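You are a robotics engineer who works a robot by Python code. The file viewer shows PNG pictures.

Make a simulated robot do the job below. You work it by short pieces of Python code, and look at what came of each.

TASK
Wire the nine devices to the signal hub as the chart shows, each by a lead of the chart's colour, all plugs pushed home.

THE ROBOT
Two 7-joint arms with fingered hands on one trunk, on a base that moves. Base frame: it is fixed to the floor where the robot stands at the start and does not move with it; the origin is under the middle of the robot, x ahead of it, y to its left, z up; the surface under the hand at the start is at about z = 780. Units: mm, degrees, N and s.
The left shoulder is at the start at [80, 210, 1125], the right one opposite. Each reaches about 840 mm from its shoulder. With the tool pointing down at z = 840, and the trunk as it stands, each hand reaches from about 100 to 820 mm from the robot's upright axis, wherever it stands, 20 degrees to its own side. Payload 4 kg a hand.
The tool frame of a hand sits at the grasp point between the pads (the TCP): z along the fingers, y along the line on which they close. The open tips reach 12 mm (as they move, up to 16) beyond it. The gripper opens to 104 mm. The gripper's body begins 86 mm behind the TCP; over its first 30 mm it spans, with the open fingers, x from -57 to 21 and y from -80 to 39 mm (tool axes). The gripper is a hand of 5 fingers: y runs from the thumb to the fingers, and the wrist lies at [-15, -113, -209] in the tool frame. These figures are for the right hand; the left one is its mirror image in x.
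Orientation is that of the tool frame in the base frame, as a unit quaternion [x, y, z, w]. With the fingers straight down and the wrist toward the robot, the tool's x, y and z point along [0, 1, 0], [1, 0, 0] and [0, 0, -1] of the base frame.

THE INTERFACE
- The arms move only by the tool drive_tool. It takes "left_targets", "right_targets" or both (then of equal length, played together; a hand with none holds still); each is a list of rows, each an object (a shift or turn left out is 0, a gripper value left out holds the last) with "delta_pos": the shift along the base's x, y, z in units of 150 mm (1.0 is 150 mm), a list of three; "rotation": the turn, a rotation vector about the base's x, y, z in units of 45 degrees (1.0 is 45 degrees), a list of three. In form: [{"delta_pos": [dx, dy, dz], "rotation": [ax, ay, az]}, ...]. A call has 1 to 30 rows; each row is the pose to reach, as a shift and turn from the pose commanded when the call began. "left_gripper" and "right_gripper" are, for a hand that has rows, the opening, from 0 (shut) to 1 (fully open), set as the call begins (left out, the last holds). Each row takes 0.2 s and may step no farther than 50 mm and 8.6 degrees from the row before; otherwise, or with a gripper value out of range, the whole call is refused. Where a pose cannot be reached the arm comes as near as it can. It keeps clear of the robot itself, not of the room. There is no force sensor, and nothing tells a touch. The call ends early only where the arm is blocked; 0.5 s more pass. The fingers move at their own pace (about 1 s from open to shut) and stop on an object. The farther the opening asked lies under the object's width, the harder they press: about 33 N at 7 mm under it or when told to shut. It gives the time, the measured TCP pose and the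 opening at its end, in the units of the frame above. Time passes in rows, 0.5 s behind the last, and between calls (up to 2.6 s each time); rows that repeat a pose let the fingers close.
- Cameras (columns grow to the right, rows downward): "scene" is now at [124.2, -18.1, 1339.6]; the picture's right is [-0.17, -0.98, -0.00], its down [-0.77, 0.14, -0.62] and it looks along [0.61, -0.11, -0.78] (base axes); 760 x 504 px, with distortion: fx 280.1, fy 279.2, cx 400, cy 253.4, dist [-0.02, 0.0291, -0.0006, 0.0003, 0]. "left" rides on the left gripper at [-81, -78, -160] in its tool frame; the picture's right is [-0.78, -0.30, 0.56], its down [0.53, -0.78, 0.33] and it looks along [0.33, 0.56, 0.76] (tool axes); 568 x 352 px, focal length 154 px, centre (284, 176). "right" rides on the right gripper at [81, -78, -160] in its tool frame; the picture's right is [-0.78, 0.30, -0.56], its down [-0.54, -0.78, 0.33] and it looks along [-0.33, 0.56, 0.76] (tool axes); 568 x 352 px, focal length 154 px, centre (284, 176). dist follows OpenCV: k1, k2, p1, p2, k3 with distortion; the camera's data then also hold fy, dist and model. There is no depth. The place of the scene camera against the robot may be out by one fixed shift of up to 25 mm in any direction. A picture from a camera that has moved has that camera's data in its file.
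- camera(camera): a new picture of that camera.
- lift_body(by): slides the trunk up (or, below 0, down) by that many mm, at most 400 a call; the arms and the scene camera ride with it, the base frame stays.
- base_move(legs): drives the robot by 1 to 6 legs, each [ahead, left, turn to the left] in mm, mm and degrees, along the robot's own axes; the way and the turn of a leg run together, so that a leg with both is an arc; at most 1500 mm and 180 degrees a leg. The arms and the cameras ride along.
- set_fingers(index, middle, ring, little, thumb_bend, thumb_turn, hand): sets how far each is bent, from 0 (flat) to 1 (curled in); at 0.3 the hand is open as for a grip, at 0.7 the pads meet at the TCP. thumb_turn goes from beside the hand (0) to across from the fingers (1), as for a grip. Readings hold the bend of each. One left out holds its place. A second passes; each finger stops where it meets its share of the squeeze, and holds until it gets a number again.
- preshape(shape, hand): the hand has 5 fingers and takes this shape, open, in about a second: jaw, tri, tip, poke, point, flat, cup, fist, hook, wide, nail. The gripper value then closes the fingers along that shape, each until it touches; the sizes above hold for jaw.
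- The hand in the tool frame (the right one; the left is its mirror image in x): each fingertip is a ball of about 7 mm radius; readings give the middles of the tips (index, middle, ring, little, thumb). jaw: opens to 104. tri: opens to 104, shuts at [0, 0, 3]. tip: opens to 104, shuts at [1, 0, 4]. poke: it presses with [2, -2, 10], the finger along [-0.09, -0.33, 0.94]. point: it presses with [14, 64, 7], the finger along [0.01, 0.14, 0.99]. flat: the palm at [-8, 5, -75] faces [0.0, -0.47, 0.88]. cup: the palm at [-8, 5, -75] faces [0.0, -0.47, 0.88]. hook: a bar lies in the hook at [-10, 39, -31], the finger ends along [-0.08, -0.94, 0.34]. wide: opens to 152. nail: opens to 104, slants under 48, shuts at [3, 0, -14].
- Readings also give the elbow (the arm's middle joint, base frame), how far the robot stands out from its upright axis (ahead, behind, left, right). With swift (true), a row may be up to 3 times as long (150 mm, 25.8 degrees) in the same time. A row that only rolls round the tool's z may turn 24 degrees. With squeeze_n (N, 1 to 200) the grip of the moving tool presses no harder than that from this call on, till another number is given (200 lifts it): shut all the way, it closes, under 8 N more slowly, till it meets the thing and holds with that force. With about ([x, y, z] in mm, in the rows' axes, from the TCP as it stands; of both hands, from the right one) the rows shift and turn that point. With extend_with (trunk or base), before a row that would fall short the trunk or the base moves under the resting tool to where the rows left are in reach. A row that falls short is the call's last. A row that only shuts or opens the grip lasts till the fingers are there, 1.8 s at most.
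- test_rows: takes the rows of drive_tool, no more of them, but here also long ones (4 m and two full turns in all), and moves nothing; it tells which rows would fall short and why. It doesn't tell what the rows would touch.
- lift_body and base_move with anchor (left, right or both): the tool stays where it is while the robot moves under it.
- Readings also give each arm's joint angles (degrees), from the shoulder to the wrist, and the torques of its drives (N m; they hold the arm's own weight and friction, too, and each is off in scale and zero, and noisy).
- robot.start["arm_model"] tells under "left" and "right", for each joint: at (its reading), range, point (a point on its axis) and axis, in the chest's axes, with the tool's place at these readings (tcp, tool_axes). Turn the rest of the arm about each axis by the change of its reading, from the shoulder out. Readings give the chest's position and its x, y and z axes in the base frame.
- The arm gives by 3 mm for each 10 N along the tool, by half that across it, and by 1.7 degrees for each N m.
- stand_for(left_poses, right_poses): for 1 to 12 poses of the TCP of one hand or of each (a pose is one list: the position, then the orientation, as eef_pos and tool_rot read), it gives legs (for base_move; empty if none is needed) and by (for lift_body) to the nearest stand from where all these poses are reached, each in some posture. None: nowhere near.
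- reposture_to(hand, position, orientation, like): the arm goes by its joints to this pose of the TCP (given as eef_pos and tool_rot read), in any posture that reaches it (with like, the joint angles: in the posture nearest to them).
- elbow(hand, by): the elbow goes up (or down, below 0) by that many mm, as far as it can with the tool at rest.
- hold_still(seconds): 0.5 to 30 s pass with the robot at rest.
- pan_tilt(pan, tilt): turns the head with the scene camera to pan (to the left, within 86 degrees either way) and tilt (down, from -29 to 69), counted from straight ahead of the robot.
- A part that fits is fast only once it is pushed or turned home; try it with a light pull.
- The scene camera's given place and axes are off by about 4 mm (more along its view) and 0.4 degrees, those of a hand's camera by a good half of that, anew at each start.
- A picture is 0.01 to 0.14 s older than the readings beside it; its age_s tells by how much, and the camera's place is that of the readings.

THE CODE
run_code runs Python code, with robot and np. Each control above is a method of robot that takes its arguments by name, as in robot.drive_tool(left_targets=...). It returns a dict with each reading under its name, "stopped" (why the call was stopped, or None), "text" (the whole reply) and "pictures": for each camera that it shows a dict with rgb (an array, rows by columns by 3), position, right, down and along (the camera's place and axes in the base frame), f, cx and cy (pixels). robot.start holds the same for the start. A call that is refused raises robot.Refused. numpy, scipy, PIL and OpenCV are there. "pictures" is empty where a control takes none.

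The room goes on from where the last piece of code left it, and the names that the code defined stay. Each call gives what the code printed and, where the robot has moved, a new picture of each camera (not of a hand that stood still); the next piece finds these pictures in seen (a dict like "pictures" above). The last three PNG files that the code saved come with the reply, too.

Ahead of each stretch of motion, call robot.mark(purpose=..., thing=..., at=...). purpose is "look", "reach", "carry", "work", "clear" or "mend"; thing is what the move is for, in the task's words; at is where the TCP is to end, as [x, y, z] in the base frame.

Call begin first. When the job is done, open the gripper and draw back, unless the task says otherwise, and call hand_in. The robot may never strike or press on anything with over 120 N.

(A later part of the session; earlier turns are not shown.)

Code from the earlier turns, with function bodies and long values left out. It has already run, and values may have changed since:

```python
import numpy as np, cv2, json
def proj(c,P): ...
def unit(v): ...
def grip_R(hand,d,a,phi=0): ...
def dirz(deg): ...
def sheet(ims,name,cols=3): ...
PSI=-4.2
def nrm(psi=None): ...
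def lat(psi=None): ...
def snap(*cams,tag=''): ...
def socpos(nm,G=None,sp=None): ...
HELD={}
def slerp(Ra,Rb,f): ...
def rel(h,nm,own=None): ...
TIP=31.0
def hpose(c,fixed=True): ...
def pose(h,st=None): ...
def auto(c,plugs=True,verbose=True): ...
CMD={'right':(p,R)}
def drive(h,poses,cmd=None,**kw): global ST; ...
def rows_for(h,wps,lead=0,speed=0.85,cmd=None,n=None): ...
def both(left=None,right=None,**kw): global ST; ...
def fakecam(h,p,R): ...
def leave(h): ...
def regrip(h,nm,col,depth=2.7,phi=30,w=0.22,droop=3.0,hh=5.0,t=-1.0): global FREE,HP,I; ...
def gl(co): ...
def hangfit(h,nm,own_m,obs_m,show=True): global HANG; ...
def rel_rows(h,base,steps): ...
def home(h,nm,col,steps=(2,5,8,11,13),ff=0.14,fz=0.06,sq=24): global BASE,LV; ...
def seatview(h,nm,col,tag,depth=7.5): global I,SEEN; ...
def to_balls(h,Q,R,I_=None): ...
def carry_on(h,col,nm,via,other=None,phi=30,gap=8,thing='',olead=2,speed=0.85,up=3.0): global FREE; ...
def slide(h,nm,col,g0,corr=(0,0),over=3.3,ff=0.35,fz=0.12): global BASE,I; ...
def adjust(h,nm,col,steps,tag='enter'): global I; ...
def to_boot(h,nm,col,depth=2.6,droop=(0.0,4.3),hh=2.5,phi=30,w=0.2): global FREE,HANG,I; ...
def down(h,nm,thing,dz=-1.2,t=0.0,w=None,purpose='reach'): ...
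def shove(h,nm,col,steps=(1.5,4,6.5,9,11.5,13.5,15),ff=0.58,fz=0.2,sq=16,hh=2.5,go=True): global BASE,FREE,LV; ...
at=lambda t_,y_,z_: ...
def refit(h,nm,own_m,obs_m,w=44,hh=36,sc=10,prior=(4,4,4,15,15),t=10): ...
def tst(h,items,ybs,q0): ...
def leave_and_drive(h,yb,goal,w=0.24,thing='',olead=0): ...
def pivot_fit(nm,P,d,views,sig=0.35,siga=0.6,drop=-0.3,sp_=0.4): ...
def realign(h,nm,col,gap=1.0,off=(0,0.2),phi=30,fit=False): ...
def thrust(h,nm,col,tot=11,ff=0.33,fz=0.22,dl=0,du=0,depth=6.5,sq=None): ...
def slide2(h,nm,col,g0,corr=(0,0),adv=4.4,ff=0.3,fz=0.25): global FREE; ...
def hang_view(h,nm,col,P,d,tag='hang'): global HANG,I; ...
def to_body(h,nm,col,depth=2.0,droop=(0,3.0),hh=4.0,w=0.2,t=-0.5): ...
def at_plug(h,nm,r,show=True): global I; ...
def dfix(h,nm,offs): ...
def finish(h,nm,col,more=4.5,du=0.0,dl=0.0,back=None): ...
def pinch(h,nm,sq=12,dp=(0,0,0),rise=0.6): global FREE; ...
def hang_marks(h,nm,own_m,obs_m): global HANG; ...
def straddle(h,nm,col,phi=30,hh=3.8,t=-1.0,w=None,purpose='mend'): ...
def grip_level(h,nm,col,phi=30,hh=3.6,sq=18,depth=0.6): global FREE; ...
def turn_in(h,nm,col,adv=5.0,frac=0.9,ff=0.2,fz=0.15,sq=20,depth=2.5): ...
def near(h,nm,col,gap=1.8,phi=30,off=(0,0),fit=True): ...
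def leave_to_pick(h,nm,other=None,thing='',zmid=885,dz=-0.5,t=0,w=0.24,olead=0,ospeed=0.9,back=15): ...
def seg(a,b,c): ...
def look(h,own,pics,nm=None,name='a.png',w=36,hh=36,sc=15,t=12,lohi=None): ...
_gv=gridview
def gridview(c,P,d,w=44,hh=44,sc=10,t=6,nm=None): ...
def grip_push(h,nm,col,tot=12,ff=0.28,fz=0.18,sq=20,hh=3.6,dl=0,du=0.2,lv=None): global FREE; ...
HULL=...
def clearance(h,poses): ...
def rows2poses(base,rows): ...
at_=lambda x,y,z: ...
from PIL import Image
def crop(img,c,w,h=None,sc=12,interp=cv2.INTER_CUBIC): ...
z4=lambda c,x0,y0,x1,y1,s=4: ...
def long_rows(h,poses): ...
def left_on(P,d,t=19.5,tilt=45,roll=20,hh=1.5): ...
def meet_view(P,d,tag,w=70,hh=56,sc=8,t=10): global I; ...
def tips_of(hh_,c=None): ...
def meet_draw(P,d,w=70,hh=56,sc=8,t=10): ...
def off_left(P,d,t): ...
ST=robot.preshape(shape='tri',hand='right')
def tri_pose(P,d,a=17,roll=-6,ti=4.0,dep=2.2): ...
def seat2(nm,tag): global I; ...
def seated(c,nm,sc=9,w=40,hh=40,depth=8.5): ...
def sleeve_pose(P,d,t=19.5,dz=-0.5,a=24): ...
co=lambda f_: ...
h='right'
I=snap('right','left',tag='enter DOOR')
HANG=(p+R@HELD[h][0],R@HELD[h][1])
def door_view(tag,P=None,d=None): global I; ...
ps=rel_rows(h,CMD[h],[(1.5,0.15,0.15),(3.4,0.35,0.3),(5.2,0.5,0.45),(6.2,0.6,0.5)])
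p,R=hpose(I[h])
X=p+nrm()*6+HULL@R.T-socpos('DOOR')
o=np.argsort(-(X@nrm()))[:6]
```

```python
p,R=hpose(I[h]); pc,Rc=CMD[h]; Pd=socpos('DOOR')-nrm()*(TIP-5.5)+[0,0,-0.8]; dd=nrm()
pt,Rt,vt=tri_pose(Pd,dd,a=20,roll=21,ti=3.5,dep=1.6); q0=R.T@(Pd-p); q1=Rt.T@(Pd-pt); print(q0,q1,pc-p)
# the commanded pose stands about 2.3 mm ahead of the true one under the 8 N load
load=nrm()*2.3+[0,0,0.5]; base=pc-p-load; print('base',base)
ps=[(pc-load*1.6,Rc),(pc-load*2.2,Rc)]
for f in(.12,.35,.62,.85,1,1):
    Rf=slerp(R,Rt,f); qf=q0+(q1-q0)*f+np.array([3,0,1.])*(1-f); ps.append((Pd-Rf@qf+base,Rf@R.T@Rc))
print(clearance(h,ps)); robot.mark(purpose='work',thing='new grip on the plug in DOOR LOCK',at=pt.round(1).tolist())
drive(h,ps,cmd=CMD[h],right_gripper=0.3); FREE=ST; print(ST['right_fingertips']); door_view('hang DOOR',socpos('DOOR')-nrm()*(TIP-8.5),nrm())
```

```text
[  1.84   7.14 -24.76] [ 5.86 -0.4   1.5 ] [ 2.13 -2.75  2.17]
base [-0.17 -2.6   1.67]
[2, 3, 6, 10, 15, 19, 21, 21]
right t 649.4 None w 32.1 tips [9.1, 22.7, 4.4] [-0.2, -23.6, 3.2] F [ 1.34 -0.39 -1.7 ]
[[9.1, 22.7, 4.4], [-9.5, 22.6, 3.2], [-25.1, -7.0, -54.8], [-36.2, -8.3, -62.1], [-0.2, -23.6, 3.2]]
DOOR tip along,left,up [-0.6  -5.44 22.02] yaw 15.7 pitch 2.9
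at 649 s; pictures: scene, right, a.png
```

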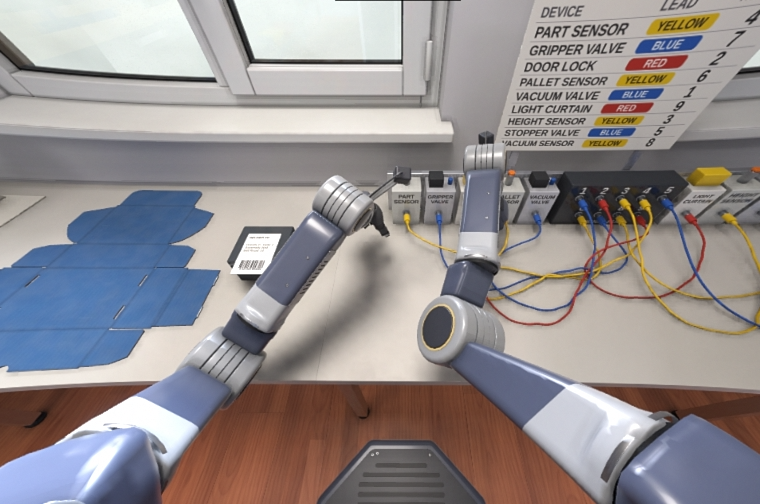

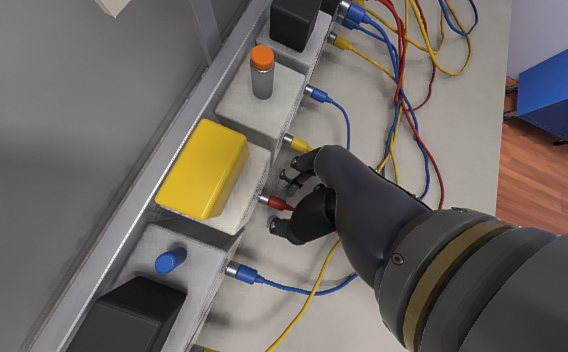

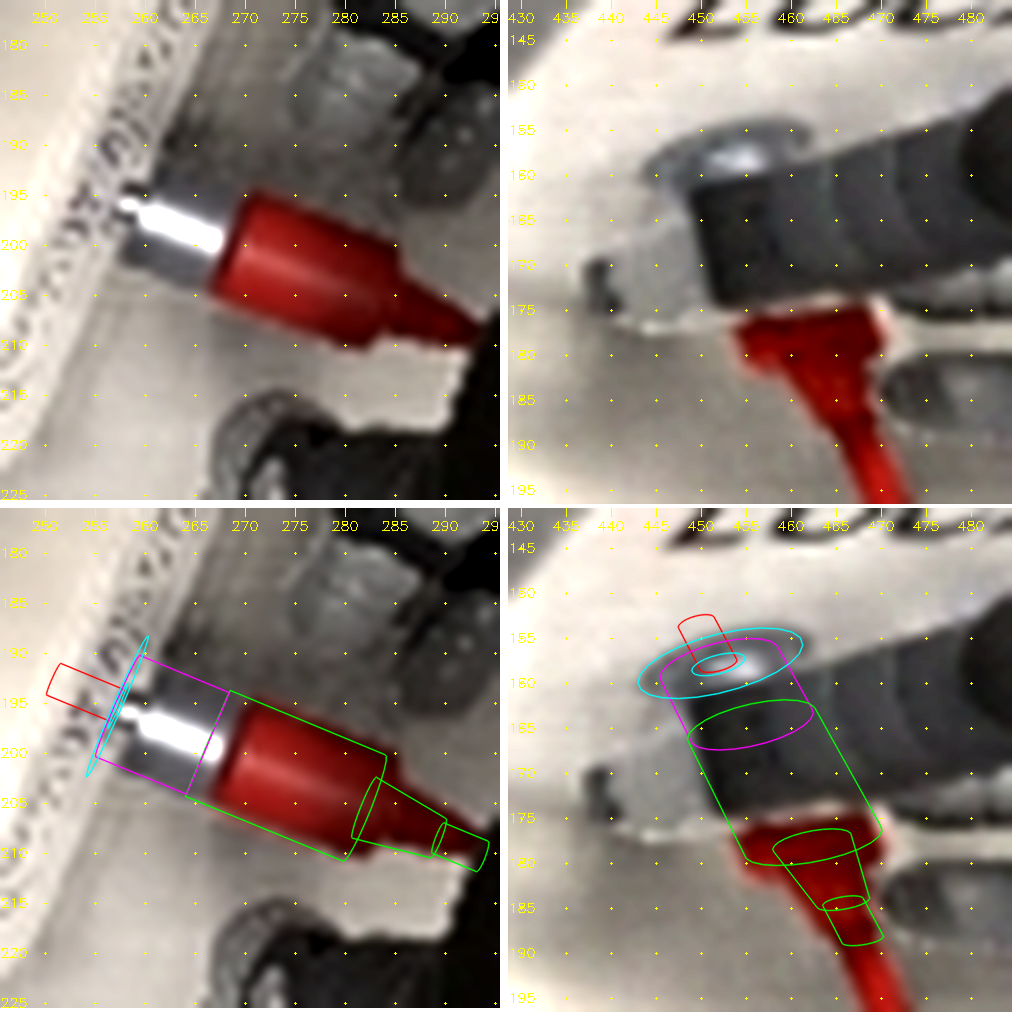

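```python
HANG=(socpos('DOOR')-nrm()*(TIP-6.2),nrm())
hang_marks(h,'DOOR',[(16.5,(264,198.0)),(10.5,(268.4,199.6),1),(0,(276,202.5)),(-10.5,(283.7,205.3),1),(-19,(290.5,207.6))],[(-10.5,(462.3,179.8)),(-20,(466.3,187.8))])
Pm,dm=HANG; p,R=hpose(I[h]); v=unit(-(R[:,2]-dm*(R[:,2]@dm))); s_=np.cross(dm,v); s_*=np.sign(s_@R[:,1]); co2=lambda f_:np.round([(f_-Pm)@dm,(f_-Pm)@s_,(f_-Pm)@v],1)
print([co2(tips_of('right')[i]) for i in(0,1,4)])
```

```text
res [-0.07 -0.04  0.07 -0.12 -0.07  0.2   0.13 -0.01  0.03] x [ 5.59  2.24  4.1   0.17 -0.01]
DOOR tip along,left,up [5.57 0.39 0.09] body [-25.32  -0.82  -2.12] yaw 2.2 pitch 4.1
plug centre from the balls: along 4.3, pinch axis 0.6, depth h 0.3
[array([ 2.5, 22.6,  1.1]), array([-15.6,  21.3,  -3.2]), array([ -4. , -24.2,   0.4])]
at 649 s; pictures: a.png
```

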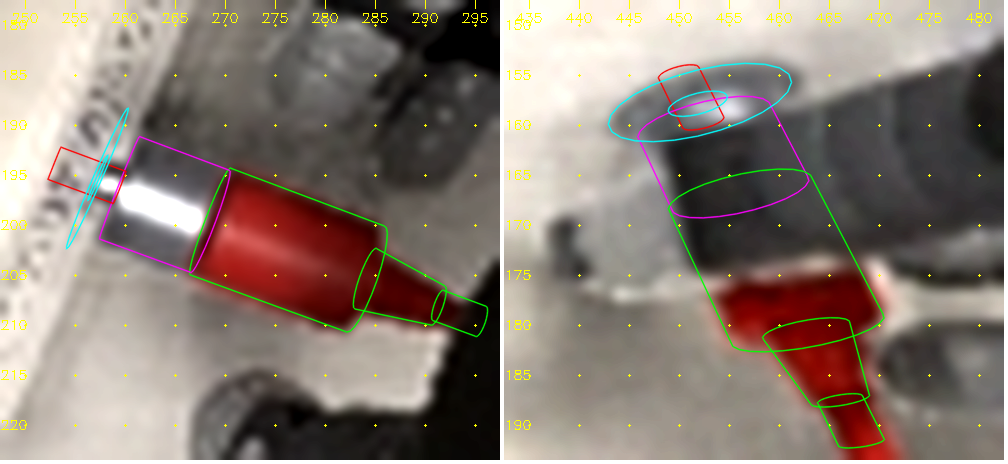

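```python
robot.mark(purpose='work',thing='plug home in DOOR LOCK',at=(CMD[h][0]+nrm()*6).round(1).tolist()); FREE=ST
st=[(1.8,0,-1.4),(1.8,0,-1.4),(1.8,0,-1.4),(3.0,0.7,-0.3),(5.0,1.2,0.5),(7.2,1.6,0.8),(9.4,1.9,1.0)]
drive(h,rel_rows(h,CMD[h],st),cmd=CMD[h],right_gripper=0.0,squeeze_n=22); print(ST['right_fingertips']); door_view('push DOOR',socpos('DOOR')-nrm()*(TIP-8.5),nrm())
```

```text
right t 651.3 None w 9.6 tips [9.2, 11.4, 3.6] [-0.9, -11.4, 2.4] F [ 5.6   1.59 -0.65]
[[9.2, 11.4, 3.6], [-10.6, 12.1, 4.7], [-25.4, -7.5, -60.0], [-36.1, -8.1, -65.9], [-0.9, -11.4, 2.4]]
DOOR tip along,left,up [ 6.52 -3.94 23.51] yaw 15.6 pitch 2.7
at 651 s; pictures: scene, right, a.png
```

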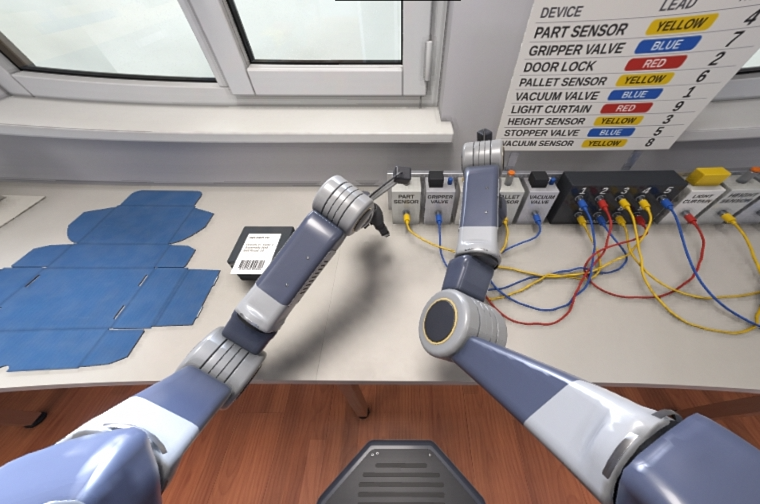

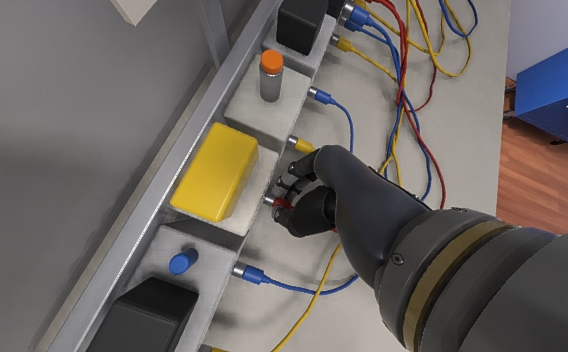

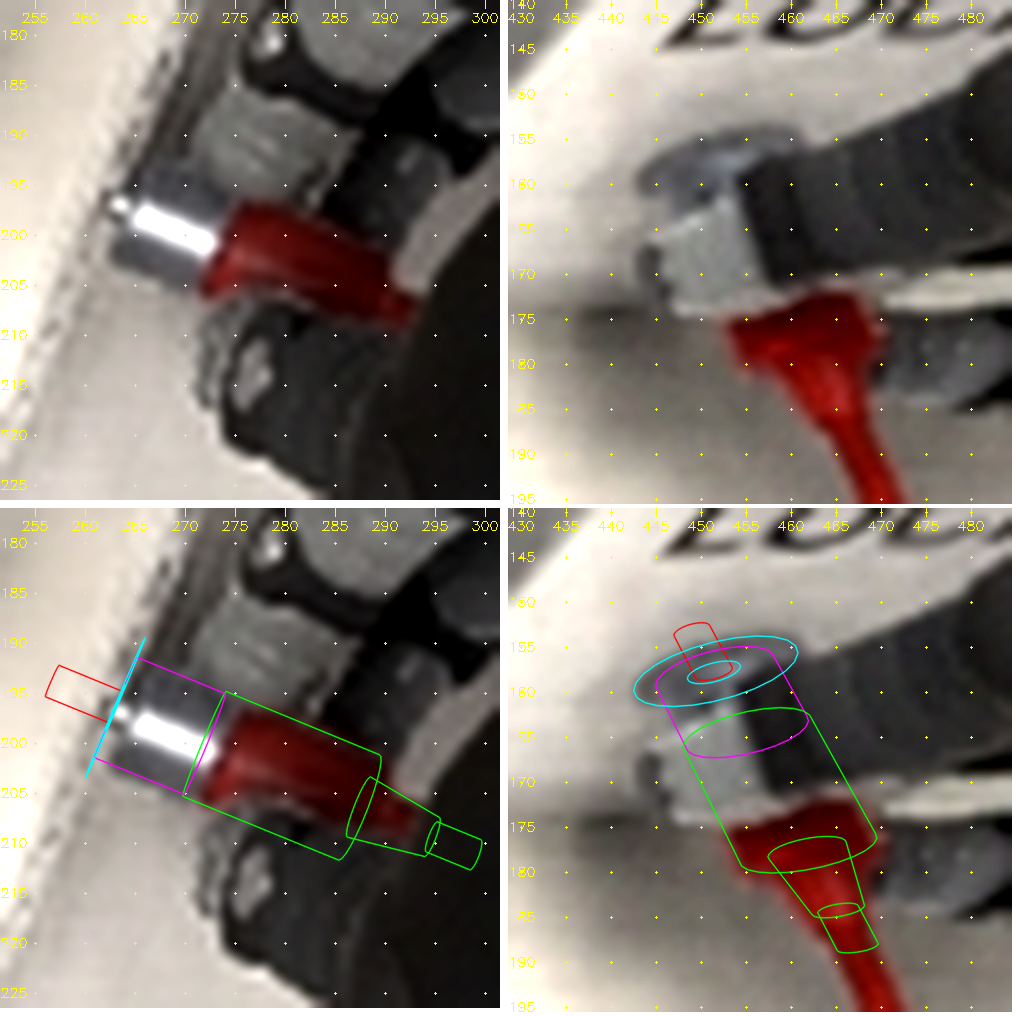

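```python
drive(h,rel_rows(h,CMD[h],[(2.2,0.2,0.1),(4.6,0.5,0.3),(6.0,0.7,0.4),(6.0,0.7,0.4)]),cmd=CMD[h]); print(ST['right_fingertips']); door_view('press DOOR',socpos('DOOR')-nrm()*(TIP-8.5),nrm())
```

```text
right t 652.4 None w 9.8 tips [8.8, 11.5, 3.3] [-1.3, -10.8, 2.4] F [15.59  2.08 -2.52]
[[8.8, 11.5, 3.3], [-9.5, 11.8, 4.0], [-24.3, -3.9, -66.5], [-37.2, -6.4, -70.5], [-1.3, -10.8, 2.4]]
DOOR tip along,left,up [10.03 -4.53 23.52] yaw 15.4 pitch 2.4
at 652 s; pictures: scene, right, a.png
```

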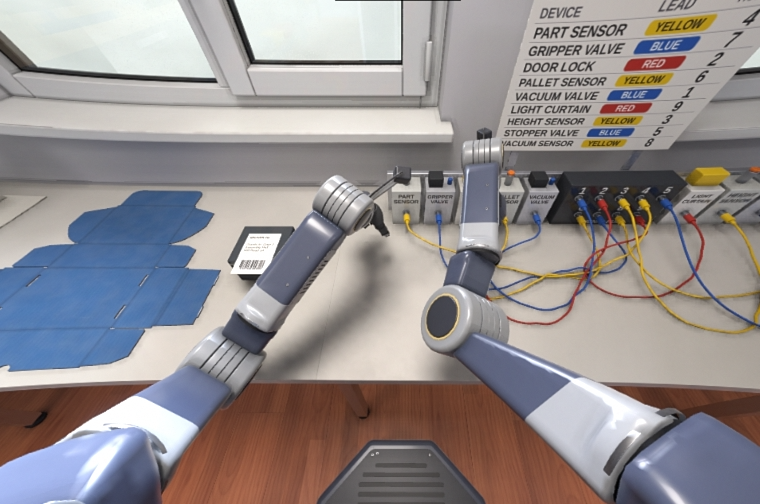

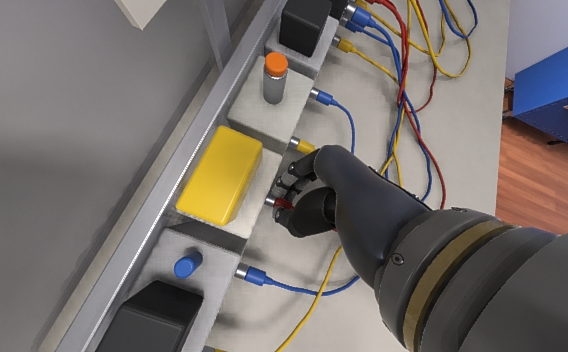

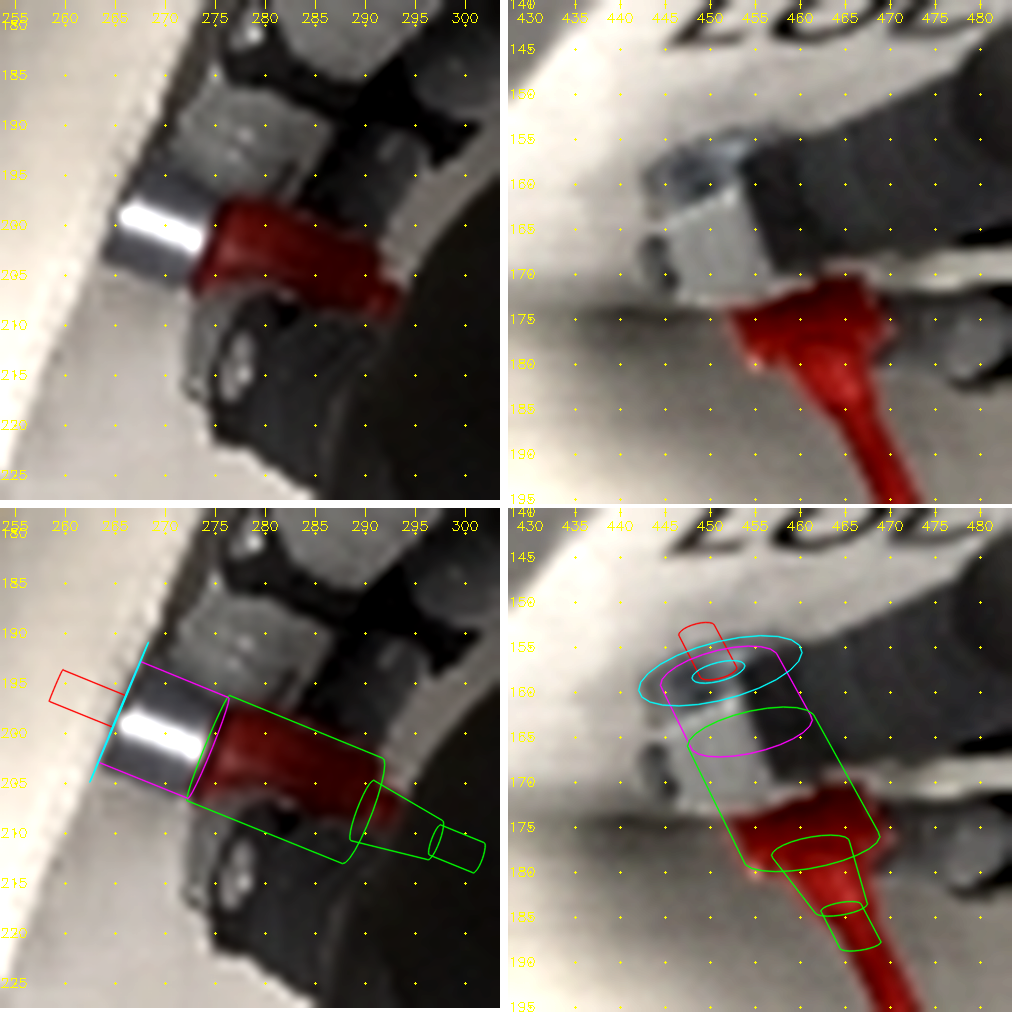

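```python
drive(h,rel_rows(h,CMD[h],[(-3.5,-0.4,-0.1),(-7.5,-0.9,-0.4),(-10.8,-1.2,-0.7)]),cmd=CMD[h]); print(ST['right_fingertips']); door_view('home DOOR',socpos('DOOR')-nrm()*(TIP-8.5),nrm())
```

```text
right t 653.3 None w 9.7 tips [8.8, 11.5, 3.3] [0.2, -11.2, 1.8] F [-4.33  0.03 -0.34]
[[8.8, 11.5, 3.3], [-9.5, 11.8, 4.0], [-24.3, -3.9, -66.5], [-37.2, -6.4, -70.5], [0.2, -11.2, 1.8]]
DOOR tip along,left,up [ 7.24 -4.43 24.11] yaw 15.7 pitch 3.1
at 653 s; pictures: scene, a.png
```

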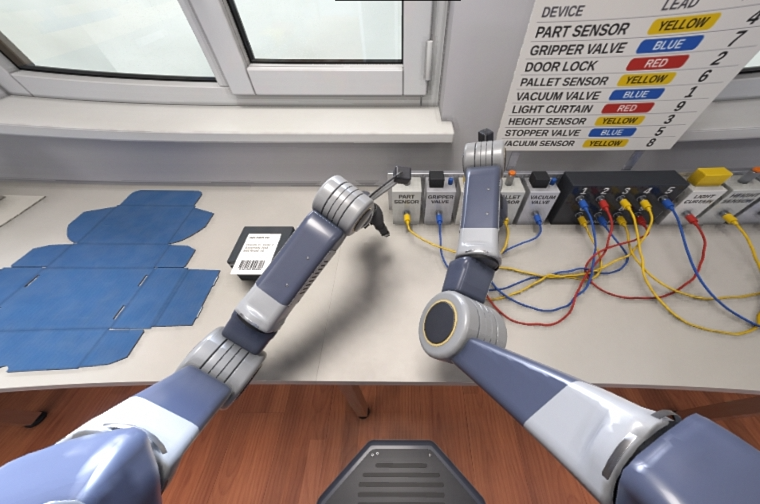

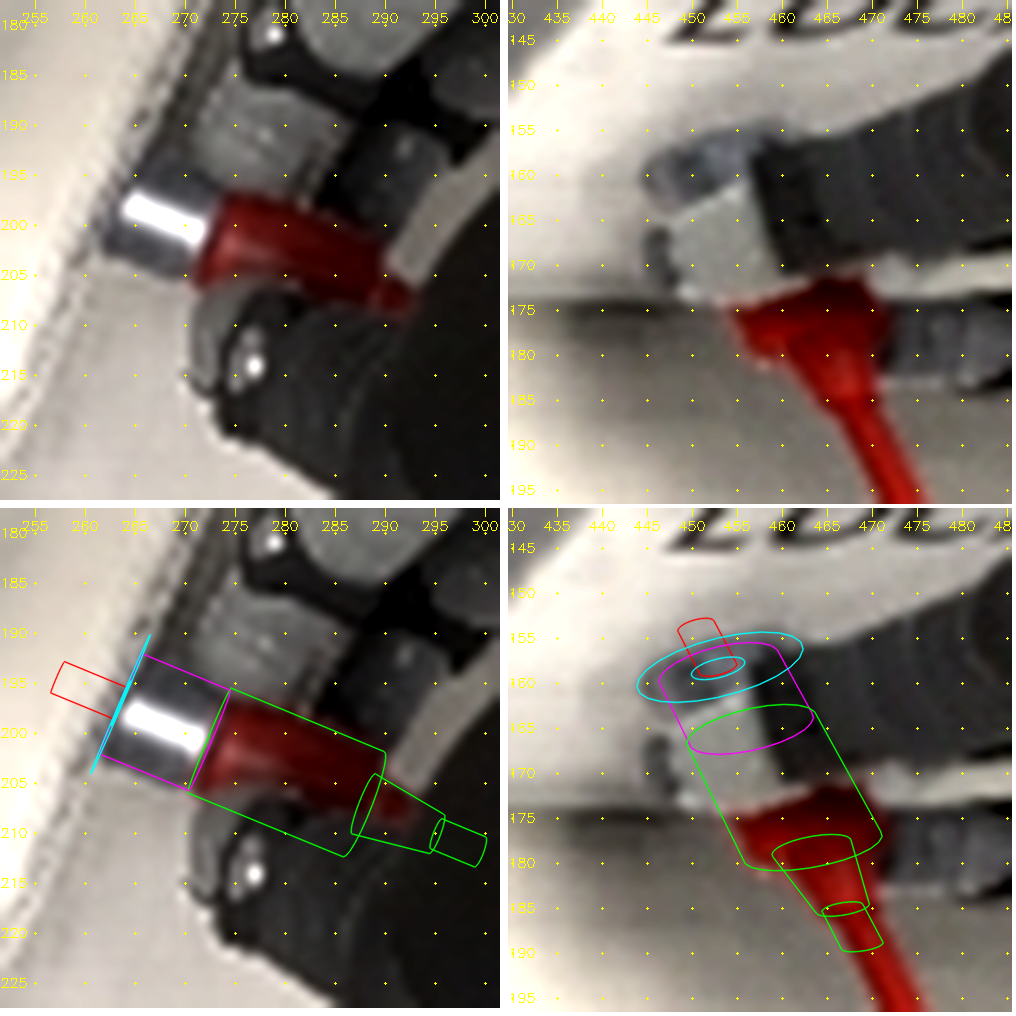

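```python
ALL=['PART','GRIP','DOOR','PALLET','VACV','P1','P2','P3','P4','P5','P6','P7','P8','P9','LIGHT','HEIGHT','STOP','VACS']
print({n:socpos(n).round().tolist() for n in ALL})
for pos,yaw,a_,ph_ in[((555,-620,925),10,20,15),((555,-700,925),20,20,10),((545,-660,930),35,15,10),((560,-560,925),0,20,25)]:
    R_=grip_R('right',dirz(PSI+yaw),a_,ph_); k=fakecam('right',np.array(pos,float),R_); o=[]
    for n in ALL[5:]:
        u=proj(k,[socpos(n)-nrm()*12,socpos(n)-nrm()*13]); o.append((n,int(u[0][0]),int(u[0][1]),round(float(np.linalg.norm(u[1]-u[0])),2)))
    print(pos,yaw,o,clearance('right',[(np.array(pos,float),R_)]))
```

```text
{'PART': [691.0, -111.0, 826.0], 'GRIP': [685.0, -195.0, 826.0], 'DOOR': [679.0, -280.0, 826.0], 'PALLET': [673.0, -365.0, 826.0], 'VACV': [668.0, -449.0, 826.0], 'P1': [661.0, -542.0, 876.0], 'P2': [658.0, -591.0, 876.0], 'P3': [654.0, -641.0, 876.0], 'P4': [651.0, -691.0, 876.0], 'P5': [648.0, -741.0, 876.0], 'P6': [659.0, -566.0, 821.0], 'P7': [656.0, -616.0, 821.0], 'P8': [653.0, -666.0, 821.0], 'P9': [649.0, -716.0, 821.0], 'LIGHT': [641.0, -833.0, 826.0], 'HEIGHT': [636.0, -918.0, 826.0], 'STOP': [630.0, -1002.0, 826.0], 'VACS': [624.0, -1087.0, 826.0]}
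(555, -620, 925) 10 [('P1', 189, 226, 0.73), ('P2', 213, 196, 0.68), ('P3', 234, 169, 0.63), ('P4', 252, 146, 0.59), ('P5', 268, 126, 0.56), ('P6', 212, 212, 0.57), ('P7', 230, 189, 0.54), ('P8', 245, 168, 0.51), ('P9', 259, 149, 0.48), ('LIGHT', 288, 110, 0.44), ('HEIGHT', 305, 88, 0.4), ('STOP', 320, 68, 0.38), ('VACS', 332, 51, 0.35)] [86]
(555, -700, 925) 20 [('P1', 129, 269, 0.84), ('P2', 169, 234, 0.75), ('P3', 202, 205, 0.69), ('P4', 229, 181, 0.63), ('P5', 252, 161, 0.58), ('P6', 171, 247, 0.63), ('P7', 198, 222, 0.58), ('P8', 222, 200, 0.54), ('P9', 242, 181, 0.51), ('LIGHT', 281, 144, 0.45), ('HEIGHT', 303, 124, 0.41), ('STOP', 322, 107, 0.37), ('VACS', 338, 92, 0.35)] [76]
(545, -660, 930) 35 [('P1', 155, 197, 0.73), ('P2', 194, 180, 0.66), ('P3', 227, 165, 0.61), ('P4', 254, 153, 0.56), ('P5', 278, 143, 0.53), ('P6', 187, 196, 0.57), ('P7', 215, 182, 0.53), ('P8', 240, 170, 0.49), ('P9', 262, 160, 0.46), ('LIGHT', 304, 139, 0.41), ('HEIGHT', 329, 128, 0.38), ('STOP', 349, 118, 0.35), ('VACS', 367, 110, 0.32)] [79]
(560, -560, 925) 0 [('P1', 218, 196, 0.67), ('P2', 233, 166, 0.65), ('P3', 246, 138, 0.63), ('P4', 258, 111, 0.61), ('P5', 270, 86, 0.59), ('P6', 233, 183, 0.54), ('P7', 244, 159, 0.52), ('P8', 255, 137, 0.51), ('P9', 265, 115, 0.5), ('LIGHT', 287, 67, 0.48), ('HEIGHT', 301, 36, 0.46), ('STOP', 314, 7, 0.44), ('VACS', 327, -19, 0.43)] [89]
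at 653 s; pictures: none, as the robot has not moved
```

```python
pc,Rc,upv=leave(h); pf=np.array([505,-545,965.]); Rf=grip_R('right',dirz(PSI+6),22,15)
rR=rows_for(h,[(pc+upv*26-nrm()*3,Rc),(pc+upv*60-nrm()*30,slerp(Rc,Rf,.1)),((pc+pf)/2+[-22,0,35],slerp(Rc,Rf,.55)),(pf,Rf)],lead=1,cmd=CMD[h],speed=0.9)
L0=pose('left'); pl=np.array([470,70,965.]); Rl=grip_R('left',dirz(PSI-78),23)
rL=rows_for('left',[(pl,Rl)],lead=1,speed=0.7); n=max(len(rR),len(rL)); rR=rR+[rR[-1]]*(n-len(rR)); rL=rL+[rL[-1]]*(n-len(rL))
t=robot.test_rows(left_targets=rL,right_targets=rR)['text']; print(n,t[:50],clearance(h,rows2poses(CMD[h],rR)))
if t.startswith('every'):
    robot.mark(purpose='clear',thing='red plug in DOOR LOCK',at=pf.tolist()); both(left=rL,right=rR,right_gripper=0.4,left_gripper=0.4); CMD['left']=pose('left'); CMD['right']=pose('right')
    I=snap('scene','right','left',tag='final')
    for c in I.values(): auto(c,verbose=False)
    Image.fromarray(I['scene']['rgb'][130:380,360:760]).resize((1600,1000),Image.BICUBIC).save('a.png'); Image.fromarray(I['right']['rgb']).resize((1704,1056),Image.BICUBIC).save('b.png')
```

```text
15 every row is in reach
left fingertips at the last  [16, 16, 17, 22, 47, 66, 81, 96, 111, 121, 133, 141, 145, 147, 148]
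rows 15 t 657.8 None left [471.9, 69.9, 965.5] w 43.0 q [  36.   43.  -37.  122.   34. -107.   48.] el [243. 265. 891.] right [508.3, -545.9, 968.2] w 42.9 q [ -1.  67.  47.  85. -48. -98.  34.] el [ 331. -267.  994.]
at 658 s; pictures: scene, right, left, a.png, b.png
```

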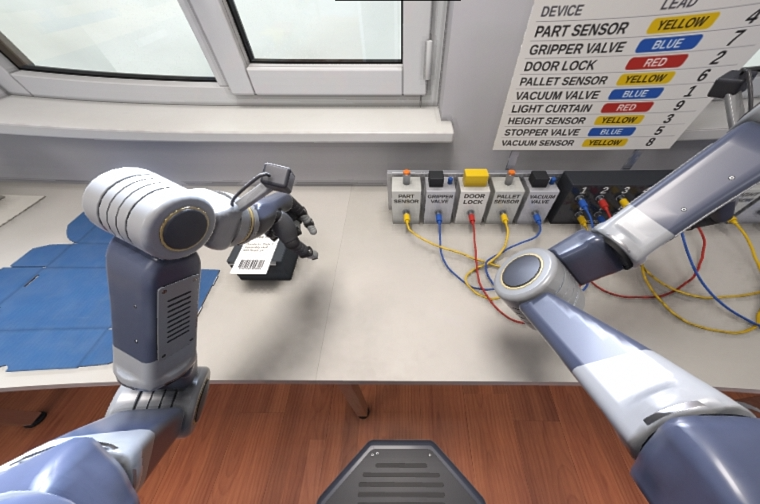

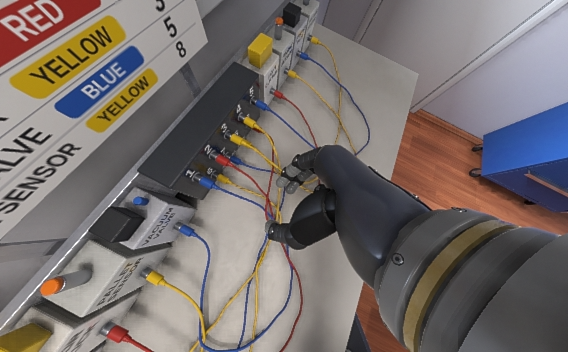

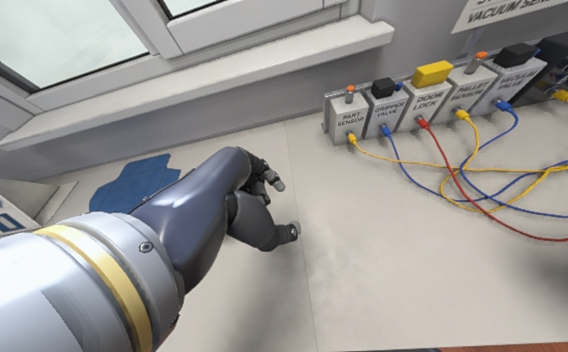

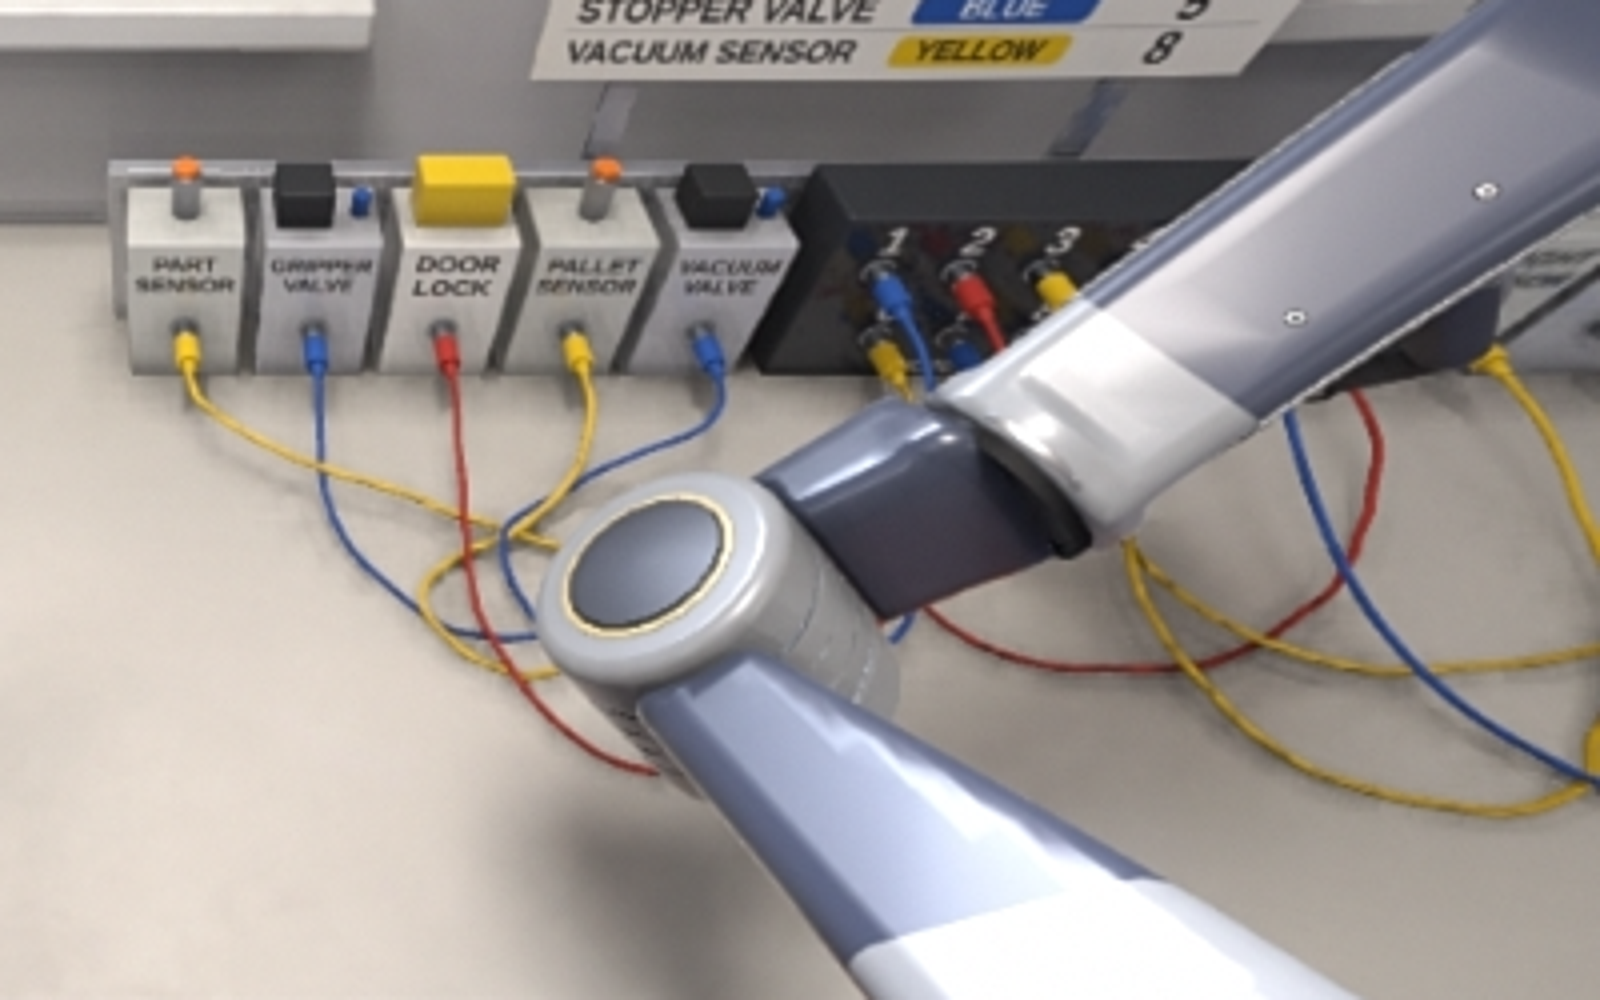

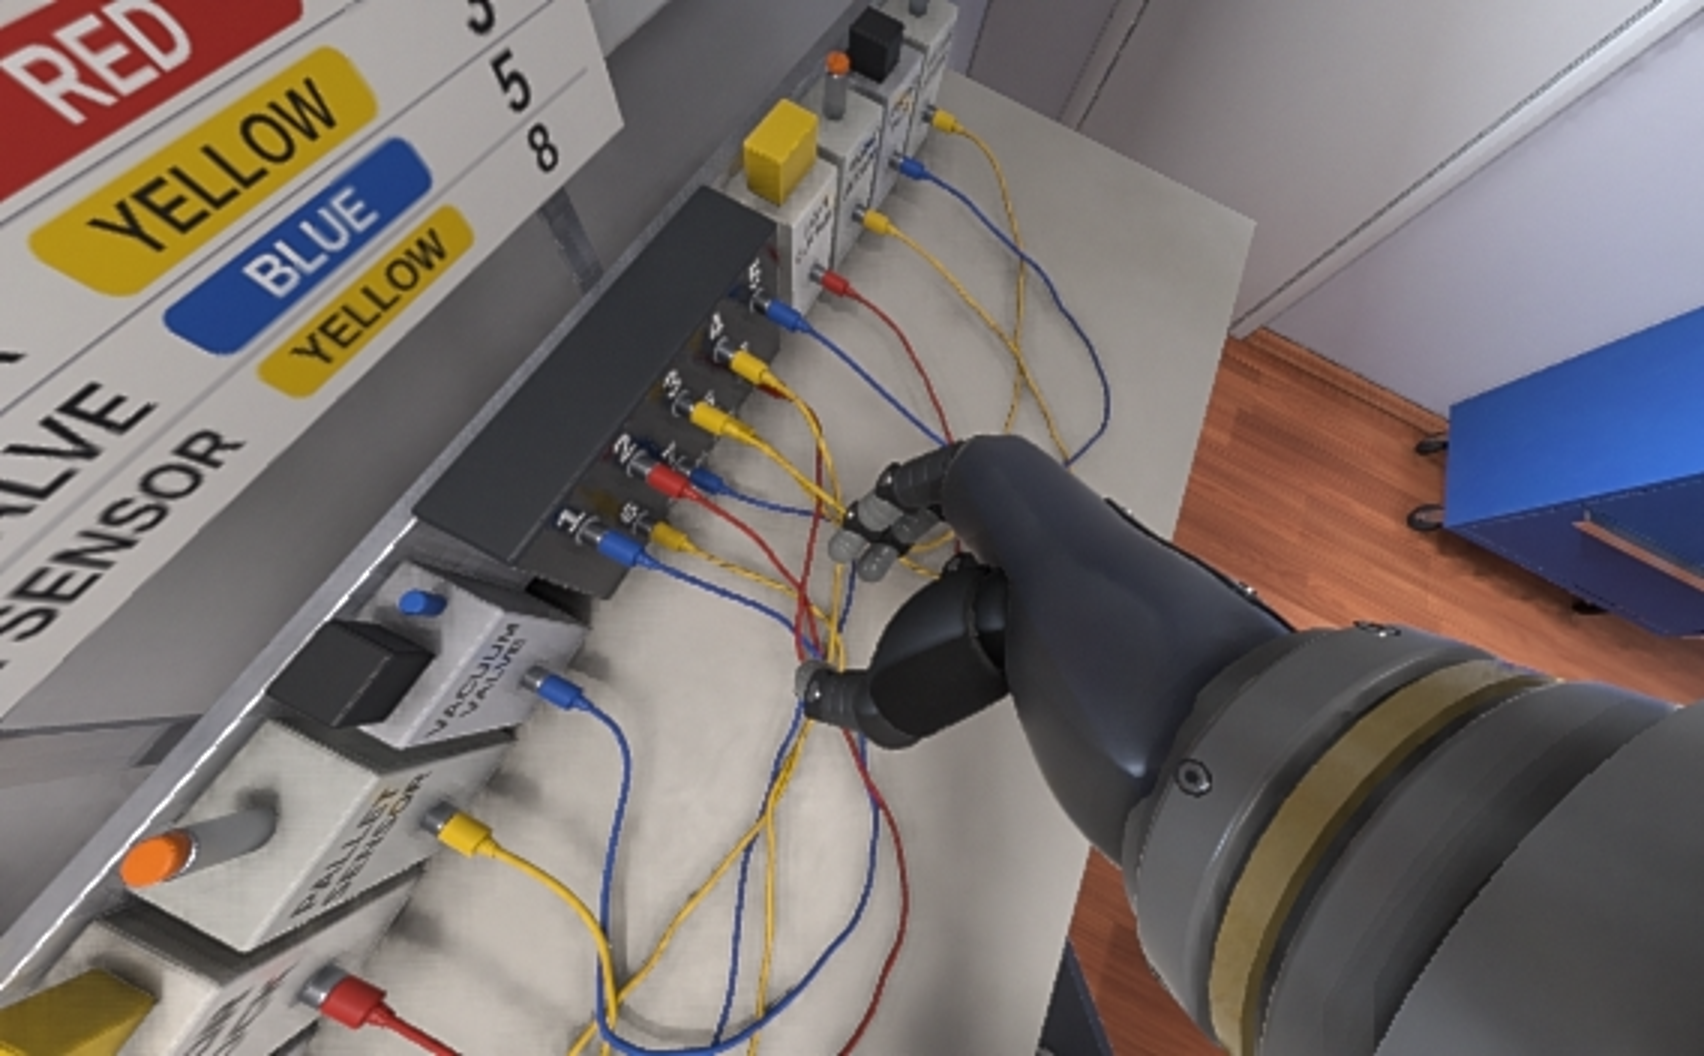

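```python
def avg(cn,n=6):
    cs=[snap(cn)[cn] for _ in range(n)]; c=dict(cs[0]); c['rgb']=np.mean([x['rgb'].astype(float) for x in cs],0).round().astype(np.uint8); auto(c,verbose=False); return c
FR,FL,FS=avg('right'),avg('left'),avg('scene',3); print(FR['fix'].round(2),FL['fix'].round(2))
def sv(c,nm,w=26,hh=22,sc=12): return _gv(c,socpos(nm)-nrm()*(TIP-8.5),nrm(),nm=nm,sc=sc,hh=hh,w=w,t=6)
ims=[sv(FR,nm) for nm in('P1','P2','P3','P4','P5')]; i2=[sv(FR,nm) for nm in('P6','P7','LIGHT','HEIGHT','STOP')]
sheet([x[i] for i in(0,1) for x in ims]+[x[i] for i in(0,1) for x in i2],'a.png',5)
i3=[sv(FR,'VACS'),sv(FR,'VACV',32,27,10),sv(FR,'PALLET',36,30,9),sv(FR,'DOOR',40,34,8),sv(FL,'PART'),]; sheet([x[i] for i in(0,1) for x in i3],'b.png',5)
```

```text
[ 0.22  0.47  0.71  0.02 -0.06 -0.04] [-0.17 -0.09  0.02 -0.    0.01  0.01]
at 658 s; pictures: a.png, b.png
```

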